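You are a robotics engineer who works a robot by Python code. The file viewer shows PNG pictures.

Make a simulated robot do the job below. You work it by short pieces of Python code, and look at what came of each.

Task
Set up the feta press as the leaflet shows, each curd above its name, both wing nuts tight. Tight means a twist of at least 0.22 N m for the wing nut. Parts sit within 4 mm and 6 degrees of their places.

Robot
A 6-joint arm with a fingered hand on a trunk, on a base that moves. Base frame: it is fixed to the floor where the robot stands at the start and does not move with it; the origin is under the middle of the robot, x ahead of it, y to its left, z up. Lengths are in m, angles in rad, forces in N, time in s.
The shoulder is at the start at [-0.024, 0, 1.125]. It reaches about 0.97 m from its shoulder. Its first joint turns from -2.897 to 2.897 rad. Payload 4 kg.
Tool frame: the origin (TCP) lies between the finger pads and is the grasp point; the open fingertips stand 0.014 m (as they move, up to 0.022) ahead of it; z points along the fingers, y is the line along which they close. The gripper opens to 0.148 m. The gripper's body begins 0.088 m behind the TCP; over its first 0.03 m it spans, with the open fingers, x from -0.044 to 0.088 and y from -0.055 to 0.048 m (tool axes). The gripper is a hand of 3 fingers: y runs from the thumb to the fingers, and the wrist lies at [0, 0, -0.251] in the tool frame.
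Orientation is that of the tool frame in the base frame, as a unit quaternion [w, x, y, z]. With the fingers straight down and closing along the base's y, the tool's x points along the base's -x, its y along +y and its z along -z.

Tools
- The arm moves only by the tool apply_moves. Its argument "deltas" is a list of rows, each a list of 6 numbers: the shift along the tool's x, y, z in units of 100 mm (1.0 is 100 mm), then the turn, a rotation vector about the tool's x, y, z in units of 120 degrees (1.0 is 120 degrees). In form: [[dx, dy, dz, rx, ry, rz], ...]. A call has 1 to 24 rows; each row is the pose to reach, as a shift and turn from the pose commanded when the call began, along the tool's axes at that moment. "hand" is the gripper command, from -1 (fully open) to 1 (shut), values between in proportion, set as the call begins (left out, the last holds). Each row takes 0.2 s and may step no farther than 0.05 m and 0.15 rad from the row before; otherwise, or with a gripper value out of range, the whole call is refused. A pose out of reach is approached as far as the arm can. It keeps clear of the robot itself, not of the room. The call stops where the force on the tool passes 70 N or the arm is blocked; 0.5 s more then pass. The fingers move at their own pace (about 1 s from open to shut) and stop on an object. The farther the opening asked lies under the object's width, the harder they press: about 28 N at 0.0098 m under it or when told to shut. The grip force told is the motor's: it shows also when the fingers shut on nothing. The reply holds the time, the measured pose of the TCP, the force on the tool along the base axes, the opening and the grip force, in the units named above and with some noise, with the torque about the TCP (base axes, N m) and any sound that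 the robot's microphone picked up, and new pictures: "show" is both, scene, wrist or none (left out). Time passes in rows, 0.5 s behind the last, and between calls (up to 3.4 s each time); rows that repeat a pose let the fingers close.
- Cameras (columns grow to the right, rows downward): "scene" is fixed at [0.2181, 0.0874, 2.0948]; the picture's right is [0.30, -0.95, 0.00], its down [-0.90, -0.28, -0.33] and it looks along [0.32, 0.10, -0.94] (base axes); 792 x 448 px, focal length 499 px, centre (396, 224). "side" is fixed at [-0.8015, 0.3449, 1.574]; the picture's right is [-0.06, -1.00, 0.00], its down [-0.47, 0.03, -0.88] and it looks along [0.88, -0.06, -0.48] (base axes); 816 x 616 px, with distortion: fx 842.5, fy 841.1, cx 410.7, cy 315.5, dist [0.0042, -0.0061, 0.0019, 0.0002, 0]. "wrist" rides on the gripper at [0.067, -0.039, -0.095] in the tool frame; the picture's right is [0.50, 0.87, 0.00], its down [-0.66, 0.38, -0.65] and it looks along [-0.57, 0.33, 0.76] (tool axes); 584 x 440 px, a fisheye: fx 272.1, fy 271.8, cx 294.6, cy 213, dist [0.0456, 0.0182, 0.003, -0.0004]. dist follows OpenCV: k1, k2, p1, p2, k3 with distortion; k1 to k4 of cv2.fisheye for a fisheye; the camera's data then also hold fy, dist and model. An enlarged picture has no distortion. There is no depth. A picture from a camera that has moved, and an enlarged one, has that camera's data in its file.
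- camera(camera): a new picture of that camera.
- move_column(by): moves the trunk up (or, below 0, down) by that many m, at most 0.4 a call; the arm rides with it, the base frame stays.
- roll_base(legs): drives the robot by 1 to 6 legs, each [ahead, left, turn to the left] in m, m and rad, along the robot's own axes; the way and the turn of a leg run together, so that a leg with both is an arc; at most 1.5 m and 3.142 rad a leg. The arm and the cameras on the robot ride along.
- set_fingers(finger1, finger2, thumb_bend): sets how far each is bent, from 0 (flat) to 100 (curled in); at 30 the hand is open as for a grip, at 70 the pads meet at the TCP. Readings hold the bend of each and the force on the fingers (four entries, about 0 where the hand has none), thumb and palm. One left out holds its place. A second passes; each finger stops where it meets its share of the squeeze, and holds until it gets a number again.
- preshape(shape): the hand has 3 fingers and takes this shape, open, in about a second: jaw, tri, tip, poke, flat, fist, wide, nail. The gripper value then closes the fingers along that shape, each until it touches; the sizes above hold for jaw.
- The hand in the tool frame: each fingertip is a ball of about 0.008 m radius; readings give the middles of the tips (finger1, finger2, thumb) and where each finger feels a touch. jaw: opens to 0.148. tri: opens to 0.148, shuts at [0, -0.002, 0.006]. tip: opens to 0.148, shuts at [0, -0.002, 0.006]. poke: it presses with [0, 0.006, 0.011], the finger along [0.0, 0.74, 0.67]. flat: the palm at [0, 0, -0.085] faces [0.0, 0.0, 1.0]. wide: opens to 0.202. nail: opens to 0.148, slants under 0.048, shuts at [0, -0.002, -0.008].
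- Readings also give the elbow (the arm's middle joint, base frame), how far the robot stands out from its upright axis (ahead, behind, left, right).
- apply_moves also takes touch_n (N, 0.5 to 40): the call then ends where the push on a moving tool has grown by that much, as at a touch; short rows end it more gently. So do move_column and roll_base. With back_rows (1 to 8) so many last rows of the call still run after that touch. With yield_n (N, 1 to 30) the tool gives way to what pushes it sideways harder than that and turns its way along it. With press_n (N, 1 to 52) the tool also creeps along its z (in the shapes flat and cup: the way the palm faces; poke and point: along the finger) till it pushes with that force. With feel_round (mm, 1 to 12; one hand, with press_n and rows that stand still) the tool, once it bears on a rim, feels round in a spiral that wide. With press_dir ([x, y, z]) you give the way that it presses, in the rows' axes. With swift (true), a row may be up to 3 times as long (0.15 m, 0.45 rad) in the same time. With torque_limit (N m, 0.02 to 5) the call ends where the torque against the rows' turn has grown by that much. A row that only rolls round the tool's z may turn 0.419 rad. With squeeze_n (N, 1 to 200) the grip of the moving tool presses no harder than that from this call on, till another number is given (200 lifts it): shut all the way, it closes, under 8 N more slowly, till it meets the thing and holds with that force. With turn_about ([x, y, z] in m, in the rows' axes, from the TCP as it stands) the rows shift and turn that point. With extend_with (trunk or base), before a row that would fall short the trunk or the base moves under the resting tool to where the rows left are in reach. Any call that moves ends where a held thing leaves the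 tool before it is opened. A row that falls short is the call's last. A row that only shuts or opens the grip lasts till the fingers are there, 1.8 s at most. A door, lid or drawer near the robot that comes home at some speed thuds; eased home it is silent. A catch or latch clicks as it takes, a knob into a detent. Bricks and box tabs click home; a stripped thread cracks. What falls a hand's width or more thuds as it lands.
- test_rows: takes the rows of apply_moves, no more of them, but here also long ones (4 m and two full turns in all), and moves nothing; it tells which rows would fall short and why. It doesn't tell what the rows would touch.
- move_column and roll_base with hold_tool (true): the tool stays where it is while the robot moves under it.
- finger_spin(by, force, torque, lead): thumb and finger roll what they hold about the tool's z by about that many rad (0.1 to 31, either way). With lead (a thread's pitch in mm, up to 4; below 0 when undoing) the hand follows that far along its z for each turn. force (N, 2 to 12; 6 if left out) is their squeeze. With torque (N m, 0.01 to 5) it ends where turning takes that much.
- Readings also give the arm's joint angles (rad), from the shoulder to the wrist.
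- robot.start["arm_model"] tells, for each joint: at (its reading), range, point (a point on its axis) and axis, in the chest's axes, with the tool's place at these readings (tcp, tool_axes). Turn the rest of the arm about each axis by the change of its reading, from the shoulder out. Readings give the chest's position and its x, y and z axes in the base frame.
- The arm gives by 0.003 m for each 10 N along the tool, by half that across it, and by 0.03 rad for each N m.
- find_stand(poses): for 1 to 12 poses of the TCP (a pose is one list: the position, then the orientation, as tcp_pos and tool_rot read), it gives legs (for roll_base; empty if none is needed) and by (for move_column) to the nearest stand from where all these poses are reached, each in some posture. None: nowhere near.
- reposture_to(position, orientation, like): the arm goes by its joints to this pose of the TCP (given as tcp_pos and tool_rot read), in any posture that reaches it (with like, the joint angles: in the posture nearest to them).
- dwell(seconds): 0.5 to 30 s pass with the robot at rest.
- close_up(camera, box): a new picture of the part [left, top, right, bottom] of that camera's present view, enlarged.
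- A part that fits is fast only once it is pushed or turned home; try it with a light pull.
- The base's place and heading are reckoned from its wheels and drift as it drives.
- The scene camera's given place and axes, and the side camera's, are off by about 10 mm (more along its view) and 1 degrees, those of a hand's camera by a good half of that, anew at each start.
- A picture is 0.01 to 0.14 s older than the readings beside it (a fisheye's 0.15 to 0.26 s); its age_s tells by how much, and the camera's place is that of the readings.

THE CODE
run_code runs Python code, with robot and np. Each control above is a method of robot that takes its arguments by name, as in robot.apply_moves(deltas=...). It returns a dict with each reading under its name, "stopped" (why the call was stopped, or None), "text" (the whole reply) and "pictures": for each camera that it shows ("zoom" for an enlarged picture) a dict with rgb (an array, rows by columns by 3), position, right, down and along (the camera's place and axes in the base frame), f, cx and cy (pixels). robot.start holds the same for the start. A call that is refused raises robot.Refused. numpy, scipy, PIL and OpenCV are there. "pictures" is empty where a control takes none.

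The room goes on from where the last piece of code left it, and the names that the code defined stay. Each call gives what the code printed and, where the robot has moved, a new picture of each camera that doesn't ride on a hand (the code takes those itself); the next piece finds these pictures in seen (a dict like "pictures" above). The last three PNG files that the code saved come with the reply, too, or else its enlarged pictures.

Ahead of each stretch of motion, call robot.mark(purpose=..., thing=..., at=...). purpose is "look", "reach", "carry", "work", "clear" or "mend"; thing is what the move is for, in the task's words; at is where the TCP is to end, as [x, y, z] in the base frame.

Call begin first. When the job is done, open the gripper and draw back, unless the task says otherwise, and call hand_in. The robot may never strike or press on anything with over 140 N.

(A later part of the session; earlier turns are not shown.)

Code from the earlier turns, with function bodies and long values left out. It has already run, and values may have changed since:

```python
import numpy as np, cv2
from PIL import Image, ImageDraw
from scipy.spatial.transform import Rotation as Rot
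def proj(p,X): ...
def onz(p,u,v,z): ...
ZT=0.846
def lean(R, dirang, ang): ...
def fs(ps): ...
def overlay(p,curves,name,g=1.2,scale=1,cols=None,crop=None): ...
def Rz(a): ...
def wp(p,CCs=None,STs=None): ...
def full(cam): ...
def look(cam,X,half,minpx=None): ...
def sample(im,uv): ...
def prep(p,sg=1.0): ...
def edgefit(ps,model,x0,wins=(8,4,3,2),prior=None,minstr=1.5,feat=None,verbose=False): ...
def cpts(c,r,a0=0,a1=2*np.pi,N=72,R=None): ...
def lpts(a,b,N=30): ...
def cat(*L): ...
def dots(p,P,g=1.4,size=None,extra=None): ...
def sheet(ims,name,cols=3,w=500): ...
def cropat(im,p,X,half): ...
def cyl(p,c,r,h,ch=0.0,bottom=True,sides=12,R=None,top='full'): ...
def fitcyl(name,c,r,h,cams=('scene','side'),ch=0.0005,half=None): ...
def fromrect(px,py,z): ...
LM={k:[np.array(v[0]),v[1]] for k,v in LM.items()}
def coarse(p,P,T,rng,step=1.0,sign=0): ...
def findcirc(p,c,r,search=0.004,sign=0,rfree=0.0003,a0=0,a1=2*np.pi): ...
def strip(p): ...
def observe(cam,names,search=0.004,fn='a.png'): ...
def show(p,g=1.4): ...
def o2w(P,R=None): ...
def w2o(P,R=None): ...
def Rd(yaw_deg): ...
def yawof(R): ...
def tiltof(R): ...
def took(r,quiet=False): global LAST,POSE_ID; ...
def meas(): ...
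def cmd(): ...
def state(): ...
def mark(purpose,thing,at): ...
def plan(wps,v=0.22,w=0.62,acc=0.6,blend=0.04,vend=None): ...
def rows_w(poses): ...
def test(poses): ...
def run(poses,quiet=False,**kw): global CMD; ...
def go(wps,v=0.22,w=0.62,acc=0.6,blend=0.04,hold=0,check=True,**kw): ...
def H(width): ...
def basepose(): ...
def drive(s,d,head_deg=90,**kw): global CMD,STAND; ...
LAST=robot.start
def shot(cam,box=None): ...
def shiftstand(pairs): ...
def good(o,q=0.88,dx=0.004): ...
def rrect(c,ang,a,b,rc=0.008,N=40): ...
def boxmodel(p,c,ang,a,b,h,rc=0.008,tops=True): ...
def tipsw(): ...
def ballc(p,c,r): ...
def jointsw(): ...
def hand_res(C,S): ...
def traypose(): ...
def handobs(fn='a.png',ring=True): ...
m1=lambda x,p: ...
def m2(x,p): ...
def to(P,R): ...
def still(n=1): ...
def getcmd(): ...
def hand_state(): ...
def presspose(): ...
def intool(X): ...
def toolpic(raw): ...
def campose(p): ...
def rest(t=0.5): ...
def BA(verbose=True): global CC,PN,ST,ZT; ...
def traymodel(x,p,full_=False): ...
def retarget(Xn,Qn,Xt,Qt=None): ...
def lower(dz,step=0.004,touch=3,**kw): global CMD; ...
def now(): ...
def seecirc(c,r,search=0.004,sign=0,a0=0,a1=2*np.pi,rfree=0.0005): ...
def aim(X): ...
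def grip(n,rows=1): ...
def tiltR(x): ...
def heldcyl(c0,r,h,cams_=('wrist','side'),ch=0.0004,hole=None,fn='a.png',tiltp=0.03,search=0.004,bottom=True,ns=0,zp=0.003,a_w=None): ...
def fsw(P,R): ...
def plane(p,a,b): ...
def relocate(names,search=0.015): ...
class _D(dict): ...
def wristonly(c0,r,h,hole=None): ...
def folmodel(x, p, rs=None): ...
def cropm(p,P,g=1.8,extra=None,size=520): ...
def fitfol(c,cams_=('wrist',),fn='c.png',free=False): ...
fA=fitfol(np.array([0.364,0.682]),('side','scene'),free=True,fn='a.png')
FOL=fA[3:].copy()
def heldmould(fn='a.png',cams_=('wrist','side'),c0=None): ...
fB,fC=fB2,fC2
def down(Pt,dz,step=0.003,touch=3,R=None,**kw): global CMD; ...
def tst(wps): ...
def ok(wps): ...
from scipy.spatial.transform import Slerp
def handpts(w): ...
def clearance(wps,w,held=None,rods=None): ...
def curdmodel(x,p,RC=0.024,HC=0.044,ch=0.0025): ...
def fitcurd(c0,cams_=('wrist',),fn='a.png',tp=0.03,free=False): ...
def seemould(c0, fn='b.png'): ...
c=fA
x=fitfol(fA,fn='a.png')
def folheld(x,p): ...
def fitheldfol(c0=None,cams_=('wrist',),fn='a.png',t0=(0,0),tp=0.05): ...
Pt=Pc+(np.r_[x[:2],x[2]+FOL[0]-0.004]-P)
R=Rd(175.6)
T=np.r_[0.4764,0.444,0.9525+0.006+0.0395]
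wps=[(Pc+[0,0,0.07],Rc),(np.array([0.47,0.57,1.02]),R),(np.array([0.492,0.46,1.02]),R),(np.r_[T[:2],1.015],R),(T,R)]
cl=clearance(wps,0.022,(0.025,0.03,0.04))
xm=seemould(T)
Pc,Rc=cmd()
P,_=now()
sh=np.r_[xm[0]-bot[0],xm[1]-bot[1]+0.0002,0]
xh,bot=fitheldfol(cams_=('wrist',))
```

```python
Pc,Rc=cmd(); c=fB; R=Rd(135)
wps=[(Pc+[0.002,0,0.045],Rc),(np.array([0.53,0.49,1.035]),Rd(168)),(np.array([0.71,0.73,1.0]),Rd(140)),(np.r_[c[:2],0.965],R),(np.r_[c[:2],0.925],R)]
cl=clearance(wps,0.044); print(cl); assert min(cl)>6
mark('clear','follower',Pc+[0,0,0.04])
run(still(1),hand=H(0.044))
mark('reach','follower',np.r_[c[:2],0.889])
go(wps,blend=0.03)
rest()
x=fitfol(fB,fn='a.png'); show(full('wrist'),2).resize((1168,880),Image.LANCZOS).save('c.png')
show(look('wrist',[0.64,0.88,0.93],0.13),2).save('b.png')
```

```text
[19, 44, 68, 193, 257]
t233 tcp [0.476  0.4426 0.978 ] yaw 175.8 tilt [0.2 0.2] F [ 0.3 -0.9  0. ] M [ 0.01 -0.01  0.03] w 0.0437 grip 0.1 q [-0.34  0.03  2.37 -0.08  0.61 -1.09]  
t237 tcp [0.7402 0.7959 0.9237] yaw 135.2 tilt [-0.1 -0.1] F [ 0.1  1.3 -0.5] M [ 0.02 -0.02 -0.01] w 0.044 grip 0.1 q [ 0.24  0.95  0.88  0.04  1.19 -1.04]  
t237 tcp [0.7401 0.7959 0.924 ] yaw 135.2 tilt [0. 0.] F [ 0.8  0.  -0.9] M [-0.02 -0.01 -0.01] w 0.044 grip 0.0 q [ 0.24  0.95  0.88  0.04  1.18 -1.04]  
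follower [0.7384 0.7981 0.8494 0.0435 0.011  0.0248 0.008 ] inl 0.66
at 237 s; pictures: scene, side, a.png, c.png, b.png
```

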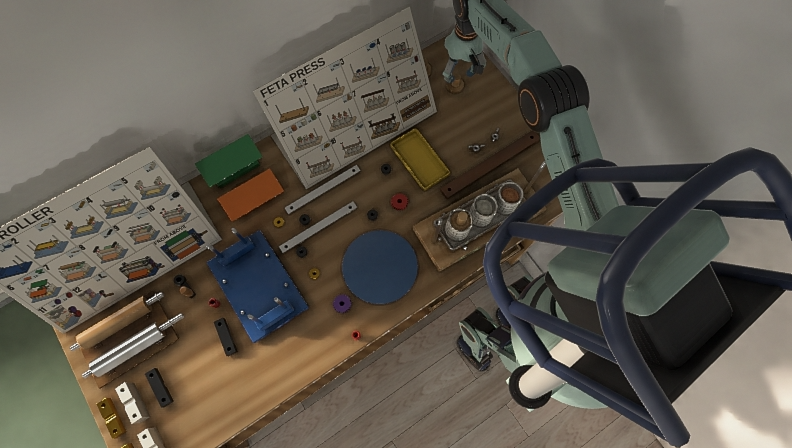

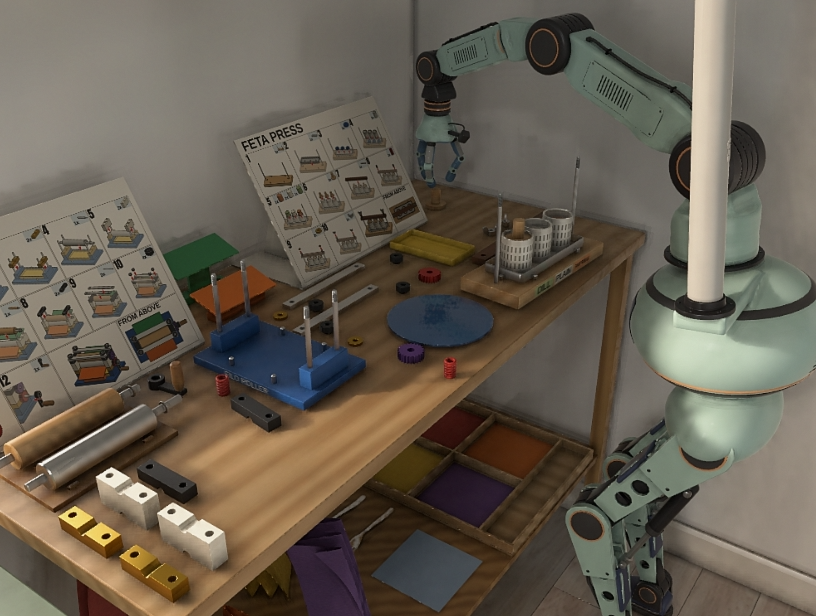

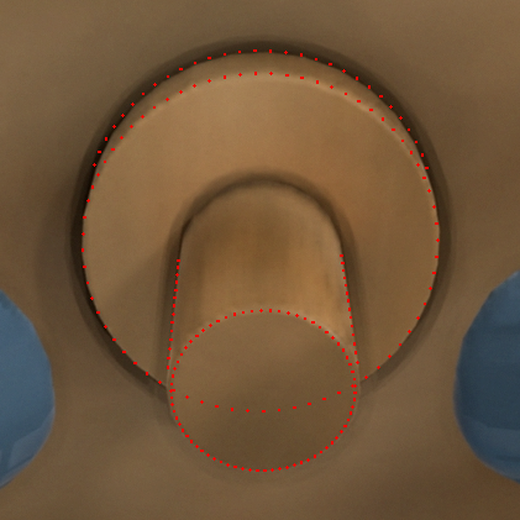

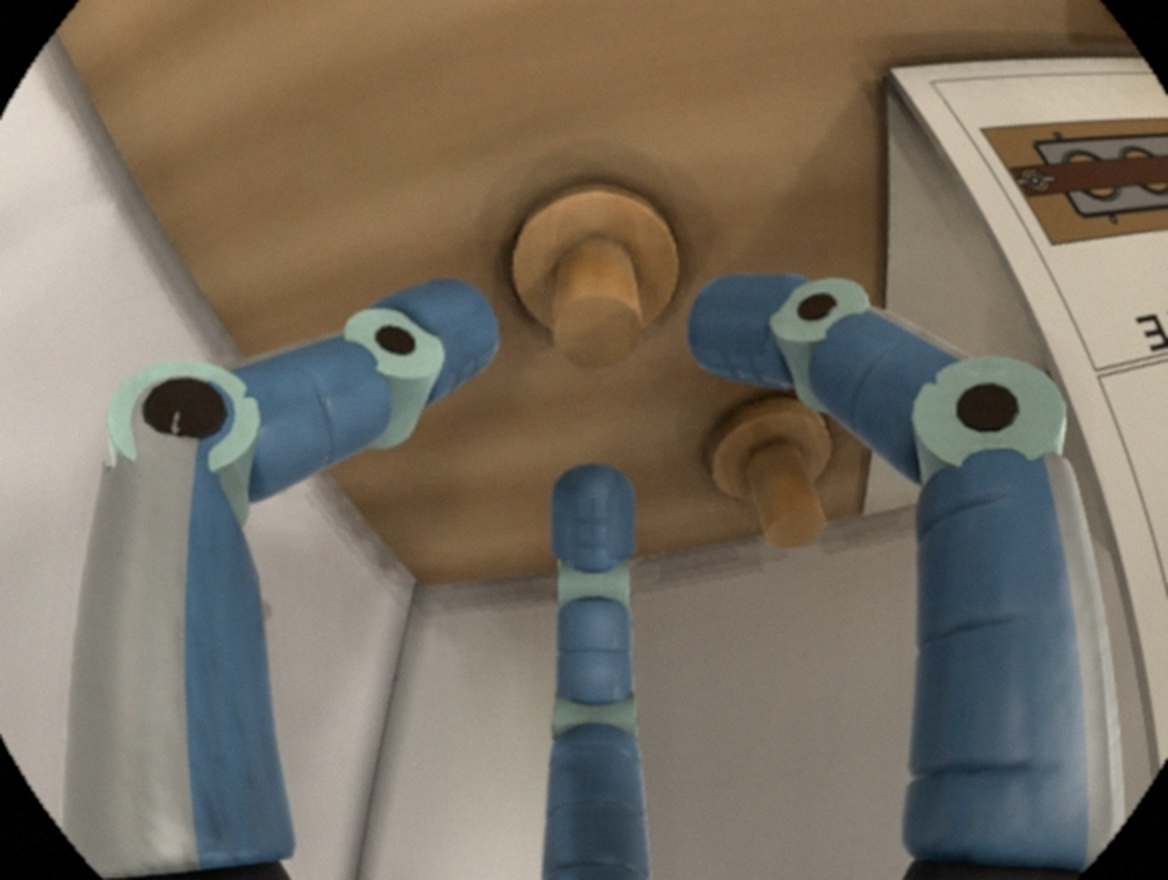

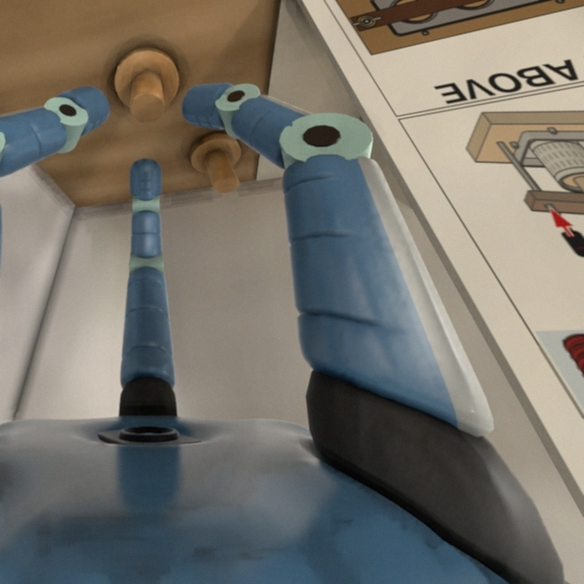

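```python
try: fC3=fitfol(fC,fn='c.png')
except Exception as e: print(e)
Pc,Rc=cmd(); P,R_=now()
Pt=Pc+(np.r_[x[:2],x[2]+FOL[0]-0.004]-P)
mark('reach','follower',Pt)
go([(Pt,Rc)],v=0.12)
grip(8)
assert 0.015<LAST['width']<0.026
Pc,Rc=cmd(); R=Rd(120)
T=np.r_[0.6184,0.4322,0.9525+0.006+0.0395]
wps=[(Pc+[0,-0.005,0.06],Rc),(np.array([0.60,0.54,1.02]),Rd(123)),(np.array([0.603,0.45,1.02]),R),(np.r_[T[:2],1.015],R),(T,R)]
cl=clearance(wps,0.022,(0.025,0.03,0.04)); print(cl); assert min(cl)>10
mark('carry','follower',np.r_[T[:2],0.978])
go(wps,blend=0.03,v=0.2)
rest()
xh,bot=fitheldfol(cams_=('wrist','side')); xm=seemould(T)
```

```text
follower [0.6913 0.8912 0.8496 0.0435 0.011  0.0248 0.008 ] inl 0.69
t238 tcp [0.7374 0.7975 0.8893] yaw 135.2 tilt [0. 0.] F [0.2 0.1 0.4] M [-0.   -0.03 -0.03] w 0.044 grip 0.1 q [ 0.24  0.99  0.9   0.04  1.13 -1.03]  
t239 tcp [0.7373 0.7976 0.8891] yaw 135.2 tilt [0. 0.] F [ 0.3 -0.  -0.9] M [ 0.01  0.03 -0.03] w 0.0187 grip 8.1 q [ 0.24  0.99  0.9   0.04  1.13 -1.03]  
tips [[0.0156, 0.0084, 0.0052], [-0.0151, 0.0081, 0.0051], [-0.0009, -0.016, 0.0065]] forces [5.2, 4.8, 0.0, 0.1, 4.8, 0.0] touch [[0.0095, 0.0057, 0.0066], [-0.0099, 0.0058, 0.0047], [0.0007, -0.0094, 0.0064]]
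[253, 67, 37, 37, 31]
t242 tcp [0.6173 0.4333 0.9984] yaw 120.0 tilt [ 0.  -0.3] F [-0.6 -0.2 -0.2] M [-0.03  0.02  0.01] w 0.0183 grip 7.9 q [ 0.13 -0.07  2.42  0.03  0.66 -0.67]  
t243 tcp [0.6175 0.4333 0.9985] yaw 120.0 tilt [ 0.  -0.3] F [-0.7  0.5  0.1] M [0.02 0.03 0.03] w 0.0183 grip 8.1 q [ 0.13 -0.07  2.42  0.03  0.67 -0.67]  
follower top [0.6187 0.4358 1.0028] tilt [ 0.6384 -0.3742] bottom [0.6189 0.4363 0.9593] inl 0.54 in tool [-1.0994  1.7349 -5.6651]
mould [0.6193 0.4314 0.0002] inl 0.59
at 243 s; pictures: scene, side, c.png, a.png, b.png
```

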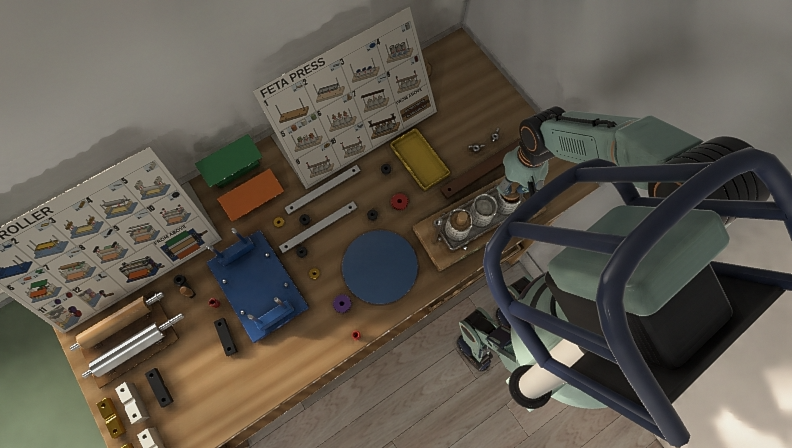

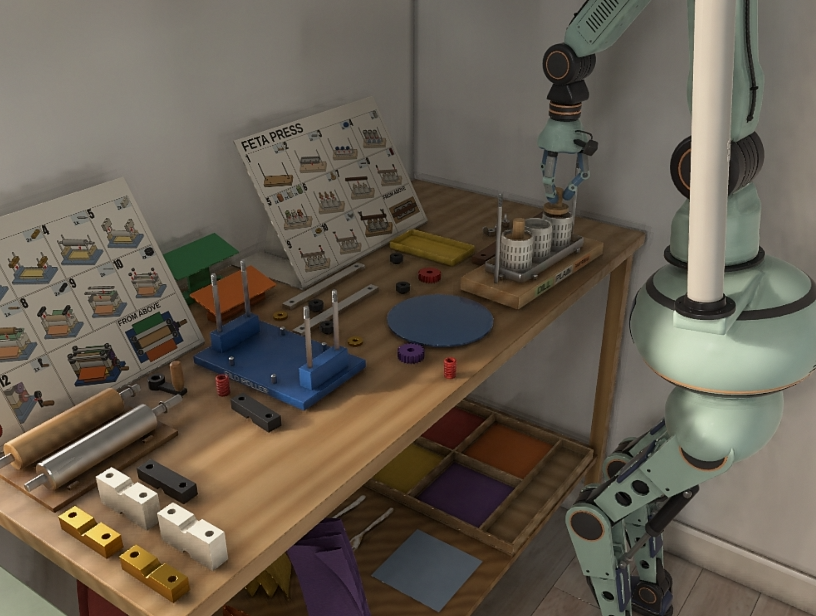

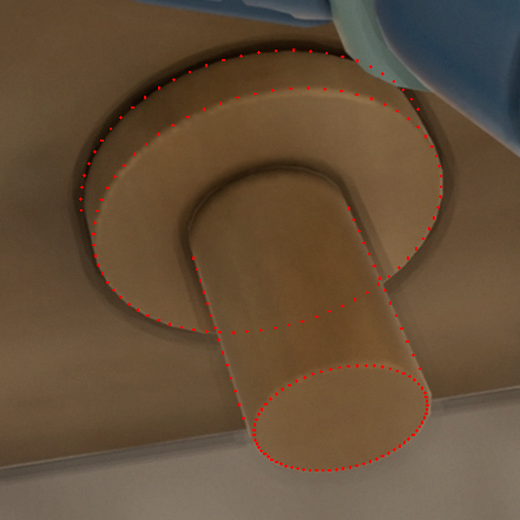

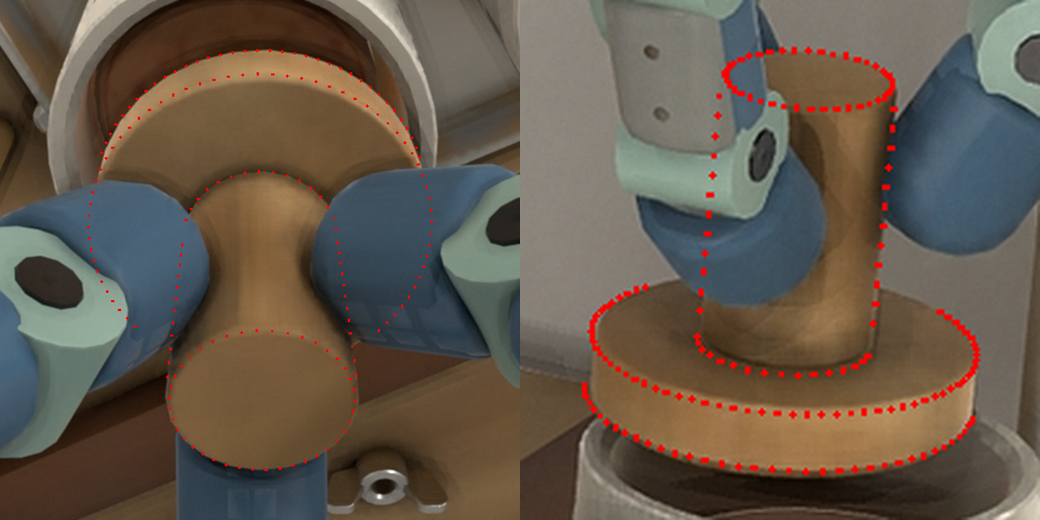

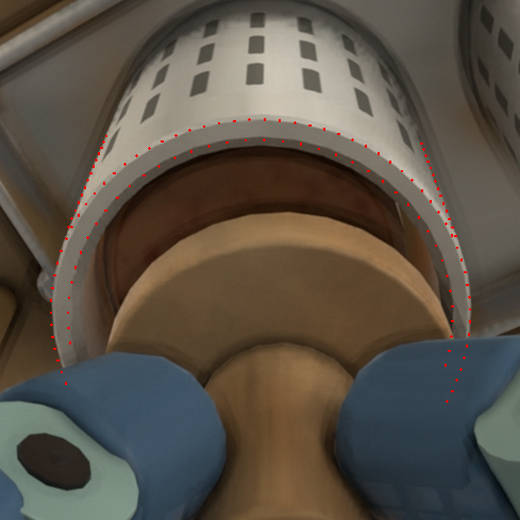

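```python
def folheld(x,p):
    Q=tiltR(x[3:5]); z=Q[:,2]; c=x[:3]; h,rs,rf,t=0.044,0.011,0.0247,0.010
    v=Q.T@(p['position']-c); a=np.arctan2(v[1],v[0]); bs=np.arccos(min(.95,rs/np.hypot(v[0],v[1]))); bf=np.arccos(min(.95,rf/np.hypot(v[0],v[1])))
    L=[cpts(c,rs-0.0005,N=40,R=Q),cpts(c-z*(h-t),rf-0.0005,a-2.3,a+2.3,60,Q),cpts(c-z*(h-0.0007),rf,a-bf,a+bf,36,Q)]
    for sg in (-1,1):
        o_=rs*(np.cos(a+sg*bs)*Q[:,0]+np.sin(a+sg*bs)*Q[:,1]); L.append(lpts(c+o_-z*0.003,c+o_-z*0.030,12))
    return cat(*L)
xh,bot=fitheldfol(cams_=('wrist','side'),fn='c.png')
Pc,Rc=cmd(); P,_=now()
sh=np.r_[xm[0]-bot[0],xm[1]-bot[1],0]; print(sh); assert np.linalg.norm(sh)<0.006
r=run([(Pc+sh-[0,0,0.002],Rc)],quiet=True) if False else None
r=down(Pc+sh,0.025,step=0.003,touch=2.5)
rest(); xh,bot=fitheldfol(cams_=('wrist',)); hand_state()
show(look('side',[0.6,0.435,0.965],0.04)).save('b.png')
```

```text
follower top [0.6189 0.436  1.0024] tilt [0.4704 0.003 ] bottom [0.6189 0.4363 0.9588] inl 0.61 in tool [-1.4174  1.7379 -5.2118]
[ 0.0003 -0.005   0.    ]
t246 tcp [0.6177 0.4285 0.9757] yaw 120.0 tilt [ 0.  -0.3] F [-0.1  0.3  0.2] M [ 0.01 -0.02  0.  ] w 0.0189 grip 8.2 q [ 0.14 -0.03  2.46  0.03  0.59 -0.68] STOP: stopped in row 9: the force on the tool changed by as much as was asked; the commanded pose now lies on the row's line, as far along as the tool got 
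t246 tcp [0.6177 0.4285 0.9758] yaw 120.0 tilt [ 0.  -0.3] F [-0.6  0.9 -0.2] M [ 0.    0.   -0.01] w 0.0189 grip 8.0 q [ 0.14 -0.03  2.46  0.03  0.59 -0.68]  
follower top [0.619  0.4294 0.9846] tilt [ 1.3026 -0.4011] bottom [0.6193 0.4304 0.9411] inl 0.53 in tool [ 0.5725  0.7995 -7.6919]
tips [[0.0138, 0.0082, 0.0044], [-0.0151, 0.0081, 0.0051], [0.0002, -0.0154, 0.0046]] forces [7.9, 7.8, 0.0, 0.0, 7.1, 0.0] touch [[0.0095, 0.0062, 0.0055], [-0.0103, 0.0058, 0.0056], [0.0001, -0.0099, 0.0047]]
at 246 s; pictures: scene, side, c.png, a.png, b.png
```

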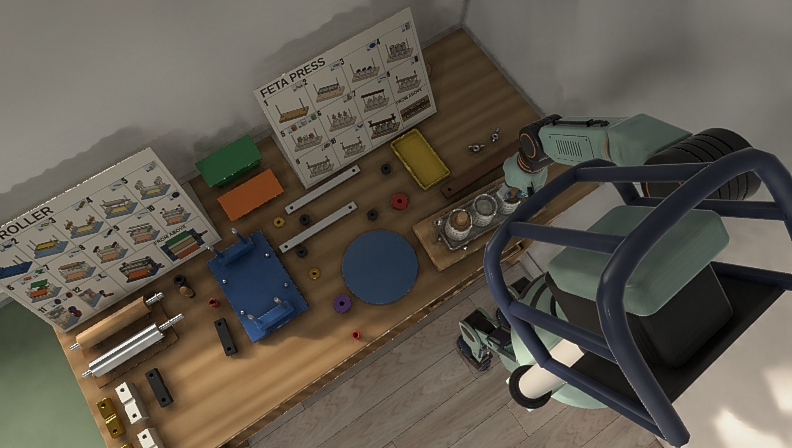

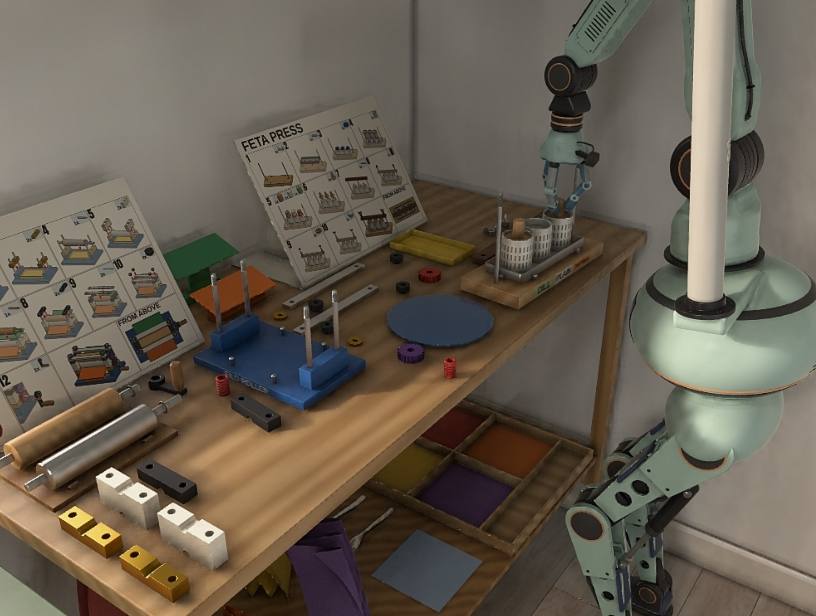

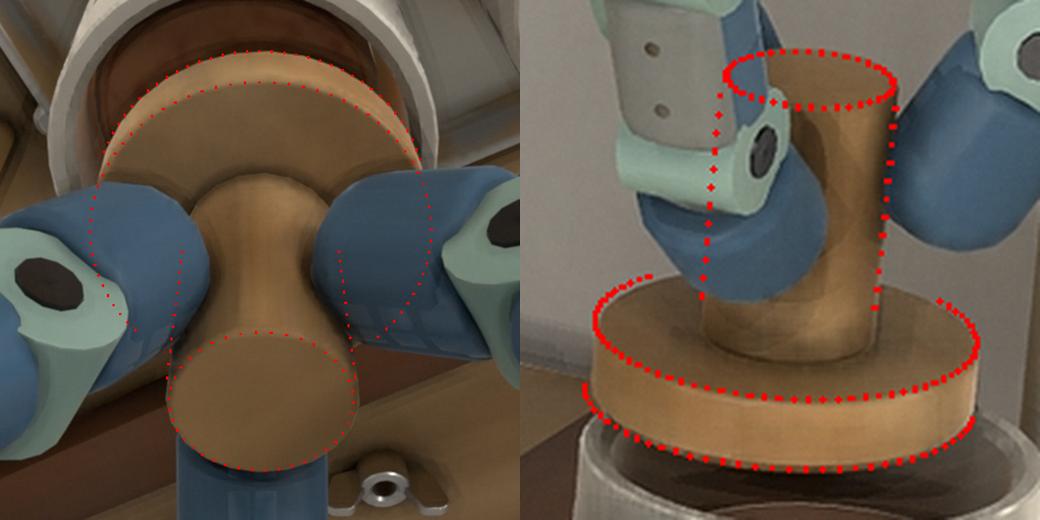

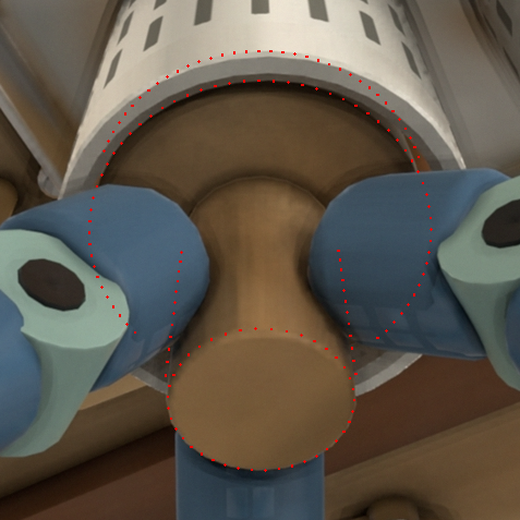

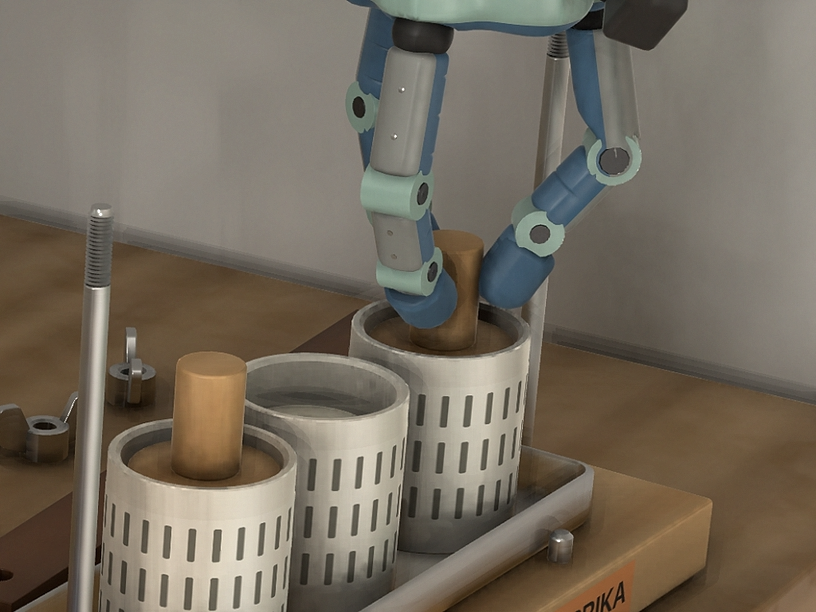

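```python
fC=fC3
SH=np.array([0.577,0.132,1.125])
A_=np.array([0.757,0.854]); B_=np.array([0.906,1.115])
def dleaf(X):
    u=(B_-A_)/np.linalg.norm(B_-A_); q=X[:,1:]-A_; t=np.clip(q@u,0,np.linalg.norm(B_-A_)); dd=np.linalg.norm(q-t[:,None]*u,axis=1)
    return np.hypot(np.maximum(0,dd-0.003),np.maximum(0,X[:,0]-0.645))
def bodypts(P,R,w,SH=SH):
    Hp=handpts(w); Hp=np.vstack([Hp]+[[0,0,z,0.036] for z in (-0.15,-0.17,-0.19,-0.21)]+[[0,0,-0.251,0.058]])
    X=P+Hp[:,:3]@R.T; W=P-0.251*R[:,2]; u=(SH-W)/np.linalg.norm(SH-W)
    F=np.array([W+u*t+[0,0,0.1*t] for t in np.linspace(0.02,0.2,8)])
    return np.vstack([X,F]),np.r_[Hp[:,3],np.full(8,0.048)],np.linalg.norm(W-SH)
def cleaf(P,R,w):
    X,r_,D=bodypts(P,R,w); return (dleaf(X)-r_).min(),(0.958-X[:,1]-r_).min(),(X[:,2]-r_-ZT).min(),D
G=np.r_[fC[:2],0.889]; res=[]
for ang in (12,14,16,18,20):
    best=None
    for dr in range(80,140,5):
        for yaw in range(-30,250,5):
            R=lean(Rd(yaw),np.radians(dr),np.radians(ang))
            if np.linalg.norm(G-0.251*R[:,2]-SH)>0.718: continue
            a,b,c_,D=cleaf(G,R,0.042); sc=min(a,b)
            res.append((round(sc*1e3,1),ang,dr,yaw,round(a*1e3),round(b*1e3),round(D,3)))
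    L=sorted([r for r in res if r[1]==ang],reverse=True)[:5]; print(L)
for yaw in range(0,250,15):
    print(yaw,np.round(cleaf(G,Rd(yaw),0.042),3))
```

```text
[(np.float64(-1.3), 12, 95, 230, -1, 17, np.float64(0.717)), (np.float64(-1.3), 12, 95, 210, -1, 33, np.float64(0.717)), (np.float64(-1.3), 12, 95, 190, -1, 17, np.float64(0.717)), (np.float64(-1.3), 12, 95, 170, -1, 6, np.float64(0.717)), (np.float64(-1.3), 12, 95, 150, -1, 2, np.float64(0.717))]
[(np.float64(6.6), 14, 110, 245, 7, 9, np.float64(0.715)), (np.float64(6.6), 14, 110, 225, 7, 21, np.float64(0.715)), (np.float64(6.6), 14, 110, 205, 7, 31, np.float64(0.715)), (np.float64(6.6), 14, 110, 185, 7, 15, np.float64(0.715)), (np.float64(6.6), 14, 110, 125, 7, 9, np.float64(0.715))]
[(np.float64(13.4), 16, 120, 235, 13, 15, np.float64(0.715)), (np.float64(13.4), 16, 120, 215, 13, 30, np.float64(0.715)), (np.float64(13.4), 16, 120, 195, 13, 23, np.float64(0.715)), (np.float64(13.1), 16, 120, 230, 13, 18, np.float64(0.715)), (np.float64(13.1), 16, 120, 210, 13, 34, np.float64(0.715))]
[(np.float64(17.6), 18, 125, 230, 18, 19, np.float64(0.714)), (np.float64(17.6), 18, 125, 210, 18, 35, np.float64(0.714)), (np.float64(17.6), 18, 125, 190, 18, 21, np.float64(0.714)), (np.float64(17.2), 18, 125, 215, 17, 30, np.float64(0.714)), (np.float64(17.2), 18, 125, 195, 17, 24, np.float64(0.714))]
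[(np.float64(22.0), 20, 130, 210, 22, 35, np.float64(0.714)), (np.float64(21.9), 20, 130, 225, 22, 23, np.float64(0.714)), (np.float64(21.9), 20, 130, 205, 22, 34, np.float64(0.714)), (np.float64(21.8), 20, 130, 215, 22, 31, np.float64(0.714)), (np.float64(21.8), 20, 130, 195, 22, 25, np.float64(0.714))]
0 [-0.005 -0.036  0.024  0.768]
15 [-0.005 -0.02   0.024  0.768]
30 [-0.005 -0.009  0.024  0.768]
45 [-0.005 -0.007  0.024  0.768]
60 [-0.005 -0.     0.024  0.768]
75 [-0.005  0.009  0.024  0.768]
90 [-0.019  0.009  0.024  0.768]
105 [-0.02   0.009  0.024  0.768]
120 [-0.007 -0.     0.024  0.768]
135 [-0.005 -0.007  0.024  0.768]
150 [-0.005 -0.009  0.024  0.768]
165 [-0.005 -0.007  0.024  0.768]
180 [-0.005 -0.     0.024  0.768]
195 [-0.005  0.009  0.024  0.768]
210 [-0.005  0.009  0.024  0.768]
225 [-0.005  0.009  0.024  0.768]
240 [-0.005 -0.     0.024  0.768]
at 246 s; pictures: none, as the robot has not moved
```

```python
def pathleaf(wps,w):
    W=[cmd()]+list(wps); out=[]
    for (P0,R0),(P1,R1) in zip(W[:-1],W[1:]):
        sl=Slerp([0,1],Rot.from_matrix([R0,R1])); v=np.array([cleaf(np.array(P0)*(1-t)+np.array(P1)*t,sl(t).as_matrix(),w) for t in np.linspace(0,1,20)])
        out.append((round(v[:,0].min()*1e3),round(v[:,1].min()*1e3),round(v[:,3].min(),3),round(v[:,3].max(),3)))
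    return out
RC_=lean(Rd(210),np.radians(120),np.radians(16)); zt=RC_[:,2]; print(zt)
GC=np.r_[fC[:2],0.8815]-0.006*zt
Pc,Rc=cmd()
wps=[(Pc+[-0.002,0,0.045],Rc),(np.array([0.60,0.50,1.035]),Rd(130)),(np.array([0.725,0.76,1.0]),lean(Rd(200),np.radians(120),np.radians(14))),(GC-0.075*zt+[0.004,0,0],RC_),(GC-0.035*zt,RC_)]
cl=clearance(wps,0.044); print(cl,pathleaf(wps+[(GC,RC_)],0.044)); assert min(cl)>6
print(test(wps+[(GC,RC_)]))
```

```text
[-0.1378  0.2387 -0.9613]
[15, 28, 40, 248, 357] [(305, 463, np.float64(0.315), np.float64(0.332)), (267, 386, np.float64(0.332), np.float64(0.402)), (61, 156, np.float64(0.402), np.float64(0.614)), (8, 54, np.float64(0.614), np.float64(0.704)), (14, 44, np.float64(0.704), np.float64(0.708)), (14, 36, np.float64(0.708), np.float64(0.714))]
every row is in reach
at 246 s; pictures: scene, side
```

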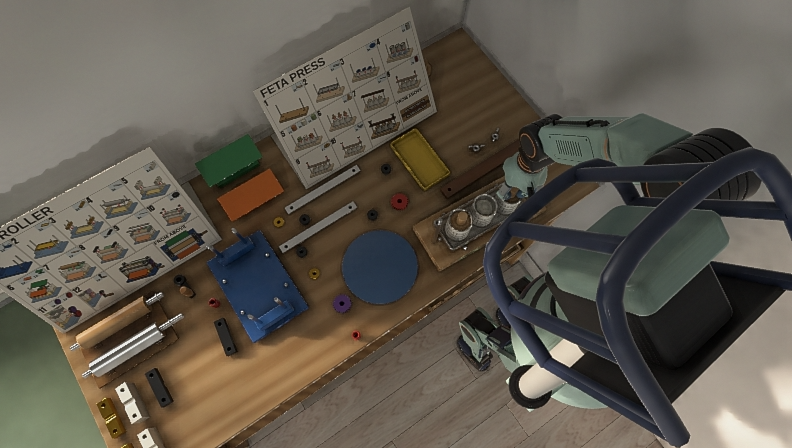

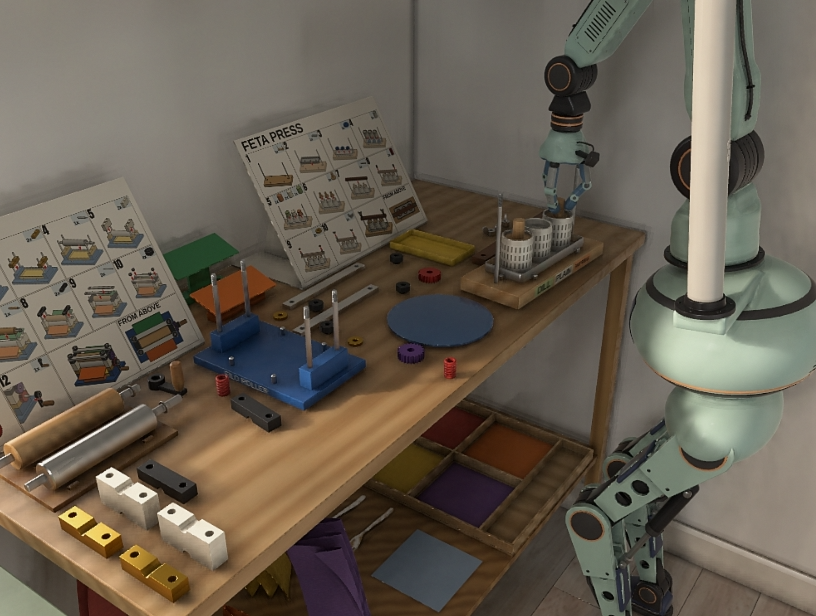

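```python
def pathwall(wps,w):
    W=[cmd()]+list(wps); out=[]
    for (P0,R0),(P1,R1) in zip(W[:-1],W[1:]):
        sl=Slerp([0,1],Rot.from_matrix([R0,R1])); m=9
        for t in np.linspace(0,1,20):
            X,r_,_=bodypts(np.array(P0)*(1-t)+np.array(P1)*t,sl(t).as_matrix(),w); m=min(m,(0.885-X[:,0]-r_).min())
        out.append(round(m*1e3))
    return out
wps=[(Pc+[-0.002,0,0.045],Rc),(np.array([0.60,0.50,1.035]),Rd(130)),(np.array([0.728,0.76,0.99]),lean(Rd(200),np.radians(120),np.radians(14))),(GC-0.07*zt+[0.014,0,0],RC_),(GC-0.035*zt,RC_)]
pl=pathleaf(wps+[(GC,RC_)],0.044); pw=pathwall(wps,0.044); print(pl,pw)
assert min(p[0] for p in pl)>=12 and min(pw)>15
mark('clear','follower',Pc+[0,0,0.04])
run(still(1),hand=H(0.044))
mark('reach','follower',GC)
go(wps,blend=0.02,v=0.18)
rest()
x=fitfol(fC,fn='a.png'); show(full('wrist'),2).save('c.png')
show(look('scene',[0.68,0.86,1.0],0.12),1.5).save('b.png')
```

```text
[(305, 463, np.float64(0.315), np.float64(0.332)), (267, 386, np.float64(0.332), np.float64(0.402)), (59, 156, np.float64(0.402), np.float64(0.613)), (16, 52, np.float64(0.613), np.float64(0.706)), (14, 44, np.float64(0.706), np.float64(0.708)), (14, 36, np.float64(0.708), np.float64(0.714))] [208, 210, 52, 52, 54]
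t247 tcp [0.6177 0.4285 0.9757] yaw 120.0 tilt [ 0.  -0.3] F [-0.1  0.  -0.5] M [-0.03 -0.01  0.01] w 0.0442 grip 0.0 q [ 0.14 -0.03  2.46  0.03  0.59 -0.68]  
t251 tcp [0.6961 0.8809 0.9208] yaw -150.3 tilt [-7.7 13.7] F [ 0.6  0.1 -0.1] M [ 0.01 -0.02  0.  ] w 0.0444 grip 0.1 q [ 0.22  1.07  0.68  0.24  1.07 -2.4 ]  
t252 tcp [0.696  0.881  0.9206] yaw -150.3 tilt [-7.7 13.8] F [0.4 0.1 0.4] M [-0.    0.04  0.02] w 0.0444 grip 0.1 q [ 0.22  1.06  0.68  0.24  1.07 -2.4 ]  
follower [0.6905 0.8904 0.8505 0.0435 0.011  0.0248 0.008 ] inl 0.71
at 252 s; pictures: scene, side, a.png, c.png, b.png
```

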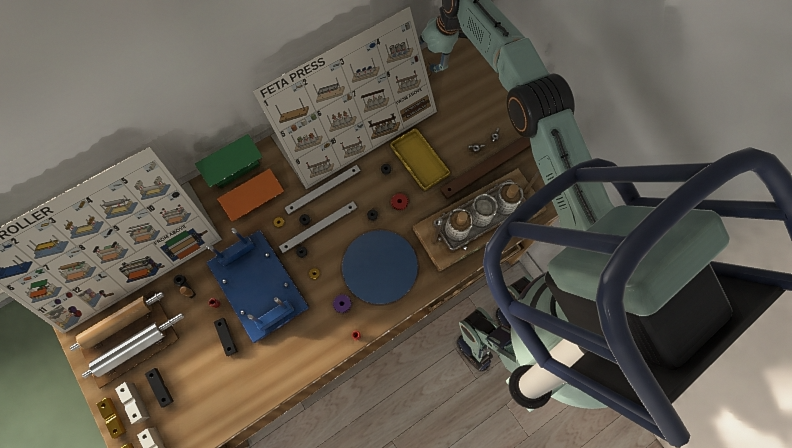

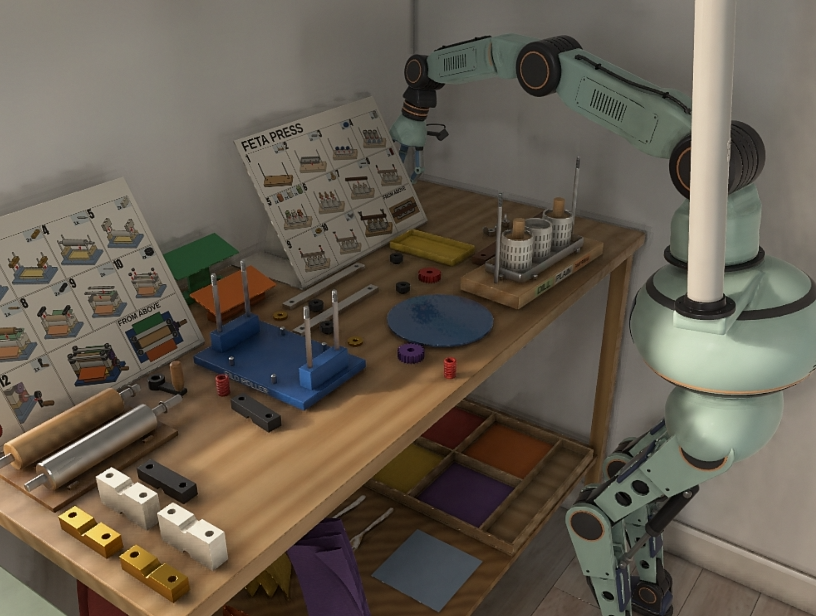

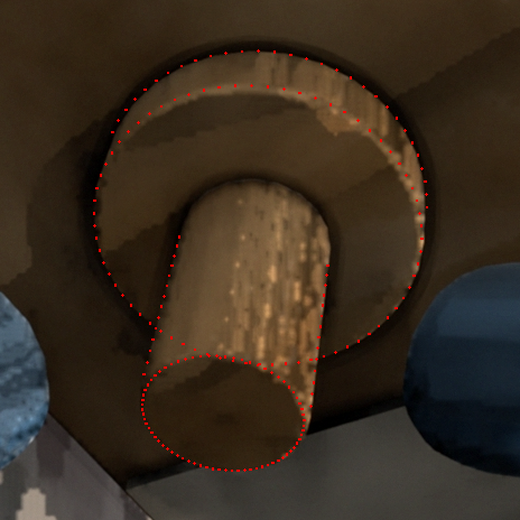

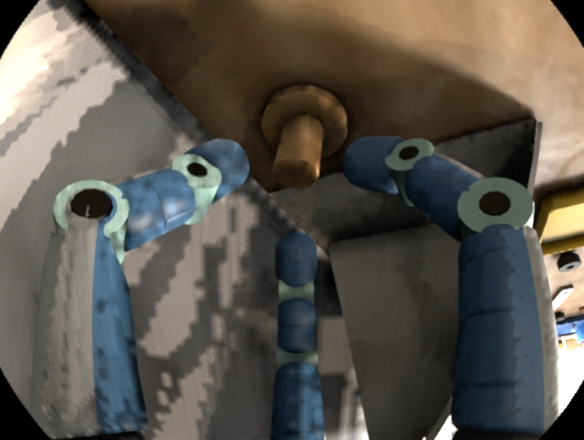

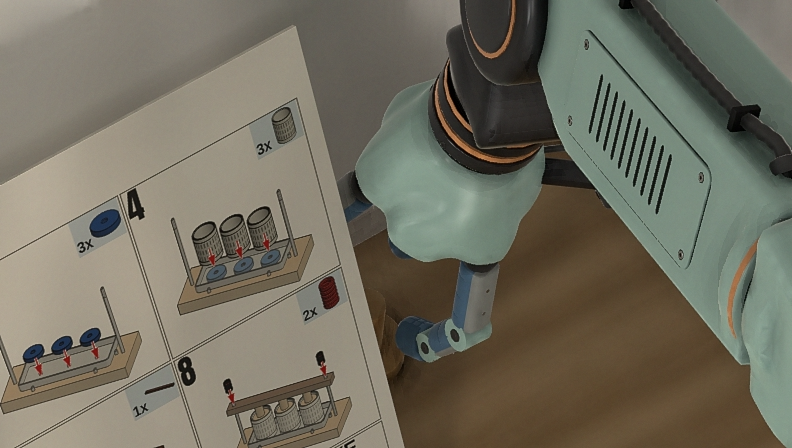

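```python
Pc,Rc=cmd(); P,R_=now()
G=np.r_[x[:2],0.8815]-0.006*R_[:,2]-R_@[0,0.0005,0]
Pt=Pc+(G-P); print(G,P,Pt)
mark('reach','follower',Pt)
r=run([(Pc+(Pt-Pc)*(i+1)/7,Rc) for i in range(7)],touch_n=5)
assert not r['stopped']
grip(8)
rest(); xh,bot=fitheldfol(c0=np.r_[x[:2],0.8938])
```

```text
[0.6917 0.8892 0.8873] [0.6965 0.8818 0.9209] [0.6922 0.8889 0.8873]
t254 tcp [0.6935 0.8898 0.888 ] yaw -150.3 tilt [-7.7 13.8] F [0.2 1.2 0.2] M [ 0.02 -0.02  0.02] w 0.0444 grip 0.1 q [ 0.21  1.15  0.6   0.24  1.07 -2.39]  
t255 tcp [0.6935 0.8898 0.8878] yaw -150.3 tilt [-7.7 13.8] F [-0.8 -0.9  0.8] M [-0.02 -0.01 -0.03] w 0.0186 grip 7.3 q [ 0.21  1.15  0.6   0.24  1.07 -2.39]  
tips [[0.0165, 0.0091, 0.0059], [-0.0152, 0.0089, 0.005], [-0.0004, -0.0143, 0.0061]] forces [5.8, 5.4, 0.0, 0.1, 5.5, 0.0] touch [[0.0105, 0.0054, 0.0076], [-0.0099, 0.0057, 0.0045], [0.0003, -0.0101, 0.0045]]
t256 tcp [0.6935 0.8897 0.8879] yaw -150.3 tilt [-7.7 13.8] F [-0.5 -0.2  0.1] M [-0.01  0.    0.  ] w 0.0186 grip 8.0 q [ 0.21  1.15  0.6   0.24  1.07 -2.39]  
follower top [0.691  0.8901 0.895 ] tilt [2.3704 1.2585] bottom [0.6901 0.8919 0.8515] inl 0.69 in tool [-3.2308  2.0974 -5.2887]
at 256 s; pictures: scene, side, a.png
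```

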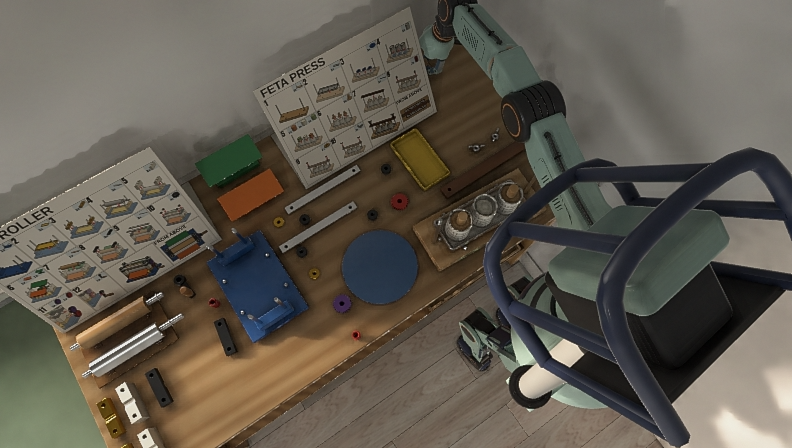

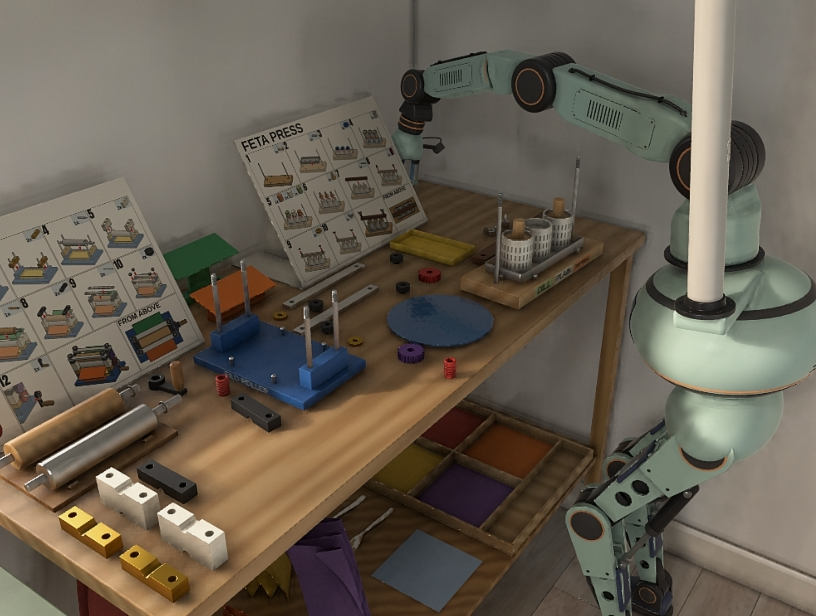

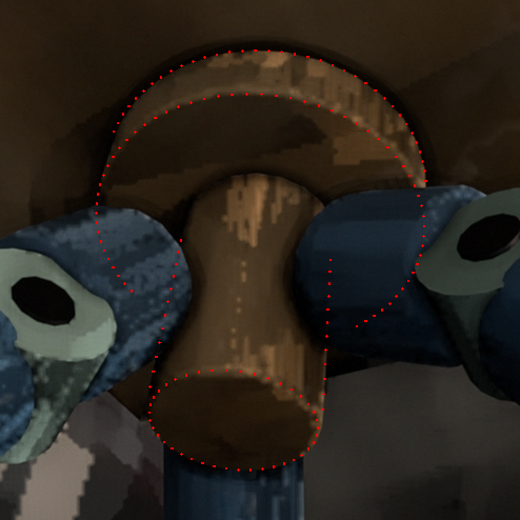

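```python
P,R_=now(); Pc,Rc=cmd(); Qf=tiltR(xh[3:5]); botl=R_.T@(bot-P); Ql=R_.T@Qf
STEM=[np.array([0.476,0.444,0.9835]),np.array([0.6188,0.4316,0.9835])]
def stemclear(P,R,w):
    Hp=handpts(w); X=P+Hp[:,:3]@R.T; m=9
    for s_ in STEM: m=min(m,(np.hypot(np.maximum(0,np.hypot(*(X[:,:2]-s_[:2]).T)-0.011),np.maximum(0,X[:,2]-s_[2]))-Hp[:,3]).min())
    mr=min((np.hypot(np.hypot(*(X[:,:2]-rd[:2]).T),np.maximum(0,X[:,2]-rd[2]))-0.004-Hp[:,3]).min() for rd in (LM['rL'][0],LM['rR'][0]))
    return round(m*1e3,1),round(mr*1e3),round((X[:,2]-Hp[:,3]).min(),4),round(np.linalg.norm(P-0.251*R[:,2]-SH),3)
for dl in range(-160,31,10):
    Rf=Rz(np.radians(dl))@Qf.T@R_; Pf=np.array([0.547,0.4385,0.939])-Rf@botl
    print(dl,round(yawof(Rf)),stemclear(Pf,Rf,0.022),stemclear(Pf,Rf,0.036))
```

```text
-160 50 (np.float64(22.7), 10, np.float64(0.9571), np.float64(0.365)) (np.float64(17.4), 10, np.float64(0.9557), np.float64(0.365))
-150 60 (np.float64(23.1), -1, np.float64(0.9571), np.float64(0.358)) (np.float64(17.7), -1, np.float64(0.9557), np.float64(0.358))
-140 70 (np.float64(24.1), 5, np.float64(0.9571), np.float64(0.35)) (np.float64(19.8), 5, np.float64(0.9557), np.float64(0.35))
-130 80 (np.float64(16.5), 23, np.float64(0.9571), np.float64(0.341)) (np.float64(15.0), 23, np.float64(0.9557), np.float64(0.341))
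-120 90 (np.float64(9.3), 43, np.float64(0.9571), np.float64(0.332)) (np.float64(6.9), 43, np.float64(0.9557), np.float64(0.332))
-110 100 (np.float64(4.4), 56, np.float64(0.9571), np.float64(0.322)) (np.float64(0.6), 53, np.float64(0.9557), np.float64(0.322))
-100 110 (np.float64(2.7), 54, np.float64(0.9571), np.float64(0.312)) (np.float64(-2.1), 51, np.float64(0.9557), np.float64(0.312))
-90 120 (np.float64(4.5), 56, np.float64(0.9571), np.float64(0.302)) (np.float64(-0.0), 53, np.float64(0.9557), np.float64(0.302))
-80 130 (np.float64(9.6), 61, np.float64(0.9571), np.float64(0.293)) (np.float64(5.9), 59, np.float64(0.9557), np.float64(0.293))
-70 140 (np.float64(16.8), 70, np.float64(0.9571), np.float64(0.285)) (np.float64(13.9), 68, np.float64(0.9557), np.float64(0.285))
-60 150 (np.float64(22.7), 77, np.float64(0.9571), np.float64(0.278)) (np.float64(19.1), 77, np.float64(0.9557), np.float64(0.278))
-50 160 (np.float64(17.3), 70, np.float64(0.9571), np.float64(0.272)) (np.float64(12.4), 68, np.float64(0.9557), np.float64(0.272))
-40 170 (np.float64(13.1), 63, np.float64(0.9571), np.float64(0.268)) (np.float64(7.4), 60, np.float64(0.9557), np.float64(0.268))
-30 180 (np.float64(10.8), 59, np.float64(0.9571), np.float64(0.267)) (np.float64(5.1), 56, np.float64(0.9557), np.float64(0.267))
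-20 -170 (np.float64(11.0), 58, np.float64(0.9571), np.float64(0.267)) (np.float64(6.2), 55, np.float64(0.9557), np.float64(0.267))
-10 -160 (np.float64(13.8), 61, np.float64(0.9571), np.float64(0.269)) (np.float64(10.3), 59, np.float64(0.9557), np.float64(0.269))
0 -150 (np.float64(18.6), 46, np.float64(0.9571), np.float64(0.273)) (np.float64(16.5), 46, np.float64(0.9557), np.float64(0.273))
10 -140 (np.float64(23.1), 26, np.float64(0.9571), np.float64(0.279)) (np.float64(18.4), 26, np.float64(0.9557), np.float64(0.279))
20 -130 (np.float64(22.0), 7, np.float64(0.9571), np.float64(0.287)) (np.float64(16.7), 7, np.float64(0.9557), np.float64(0.287))
30 -120 (np.float64(22.2), -3, np.float64(0.9571), np.float64(0.295)) (np.float64(16.8), -3, np.float64(0.9557), np.float64(0.295))
at 256 s; pictures: none, as the robot has not moved
```

```python
Rf=Rz(np.radians(-128))@Qf.T@Rc; Pf=np.array([0.5468,0.4382,0.963])-Rf@botl
zt=Rc[:,2]
wps=[(Pc-0.04*zt+[0.002,0,0],Rc),(Pc-0.07*zt+[0.014,-0.005,0],Rc),(np.array([0.728,0.76,0.99]),Rz(np.radians(-12))@Rc),(np.array([0.575,0.55,1.045]),Rz(np.radians(15))@Rf),(np.r_[Pf[:2],1.045],Rf),(Pf,Rf)]
pl=pathleaf(wps,0.022); pw=pathwall(wps,0.022); cl=clearance(wps,0.022,(0.03,0.03,0.04)); print(pl,pw,cl)
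assert min(p[0] for p in pl)>=11 and min(pw)>15 and min(cl)>10
mark('carry','follower',Pf-[0,0,0.024])
go(wps,blend=0.02,v=0.2)
rest()
P,R_=now(); Qn=R_@Ql; t0=Rot.from_matrix(Qn@Rz(-np.arctan2(Qn[1,0],Qn[0,0]))).as_rotvec()[:2]
xh,bot=fitheldfol(c0=P+R_@botl+Qn[:,2]*0.0435,cams_=('wrist','side'),t0=t0,tp=0.1); xm=seemould([0.547,0.4385])
show(full('wrist')).save('c.png')
```

```text
[(14, 39, np.float64(0.706), np.float64(0.713)), (16, 48, np.float64(0.701), np.float64(0.706)), (19, 61, np.float64(0.598), np.float64(0.701)), (69, 161, np.float64(0.446), np.float64(0.598)), (249, 357, np.float64(0.364), np.float64(0.446)), (320, 456, np.float64(0.346), np.float64(0.364))] [70, 54, 54, 58, 263, 286] [367, 357, 250, 87, 63, 36]
t261 tcp [0.5438 0.4372 0.9999] yaw 82.1 tilt [13.1 -1.6] F [-0.   0.4 -0.8] M [-0.   -0.01  0.01] w 0.0184 grip 7.4 q [-0.31 -0.01  2.36 -0.35  0.8   0.72]  
t262 tcp [0.5438 0.4373 1.0001] yaw 82.1 tilt [13.  -1.5] F [ 0.2 -0.4  0.4] M [0.02 0.03 0.01] w 0.0184 grip 7.4 q [-0.31 -0.01  2.36 -0.35  0.8   0.72]  
follower top [0.5443 0.4402 1.0064] tilt [ 0.4587 -3.904 ] bottom [0.5473 0.4405 0.9629] inl 0.61 in tool [-1.8929  1.6885 -5.6714]
mould [0.5488 0.44   0.0003] inl 0.59
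at 261 s; pictures: scene, side, a.png, b.png, c.png
```

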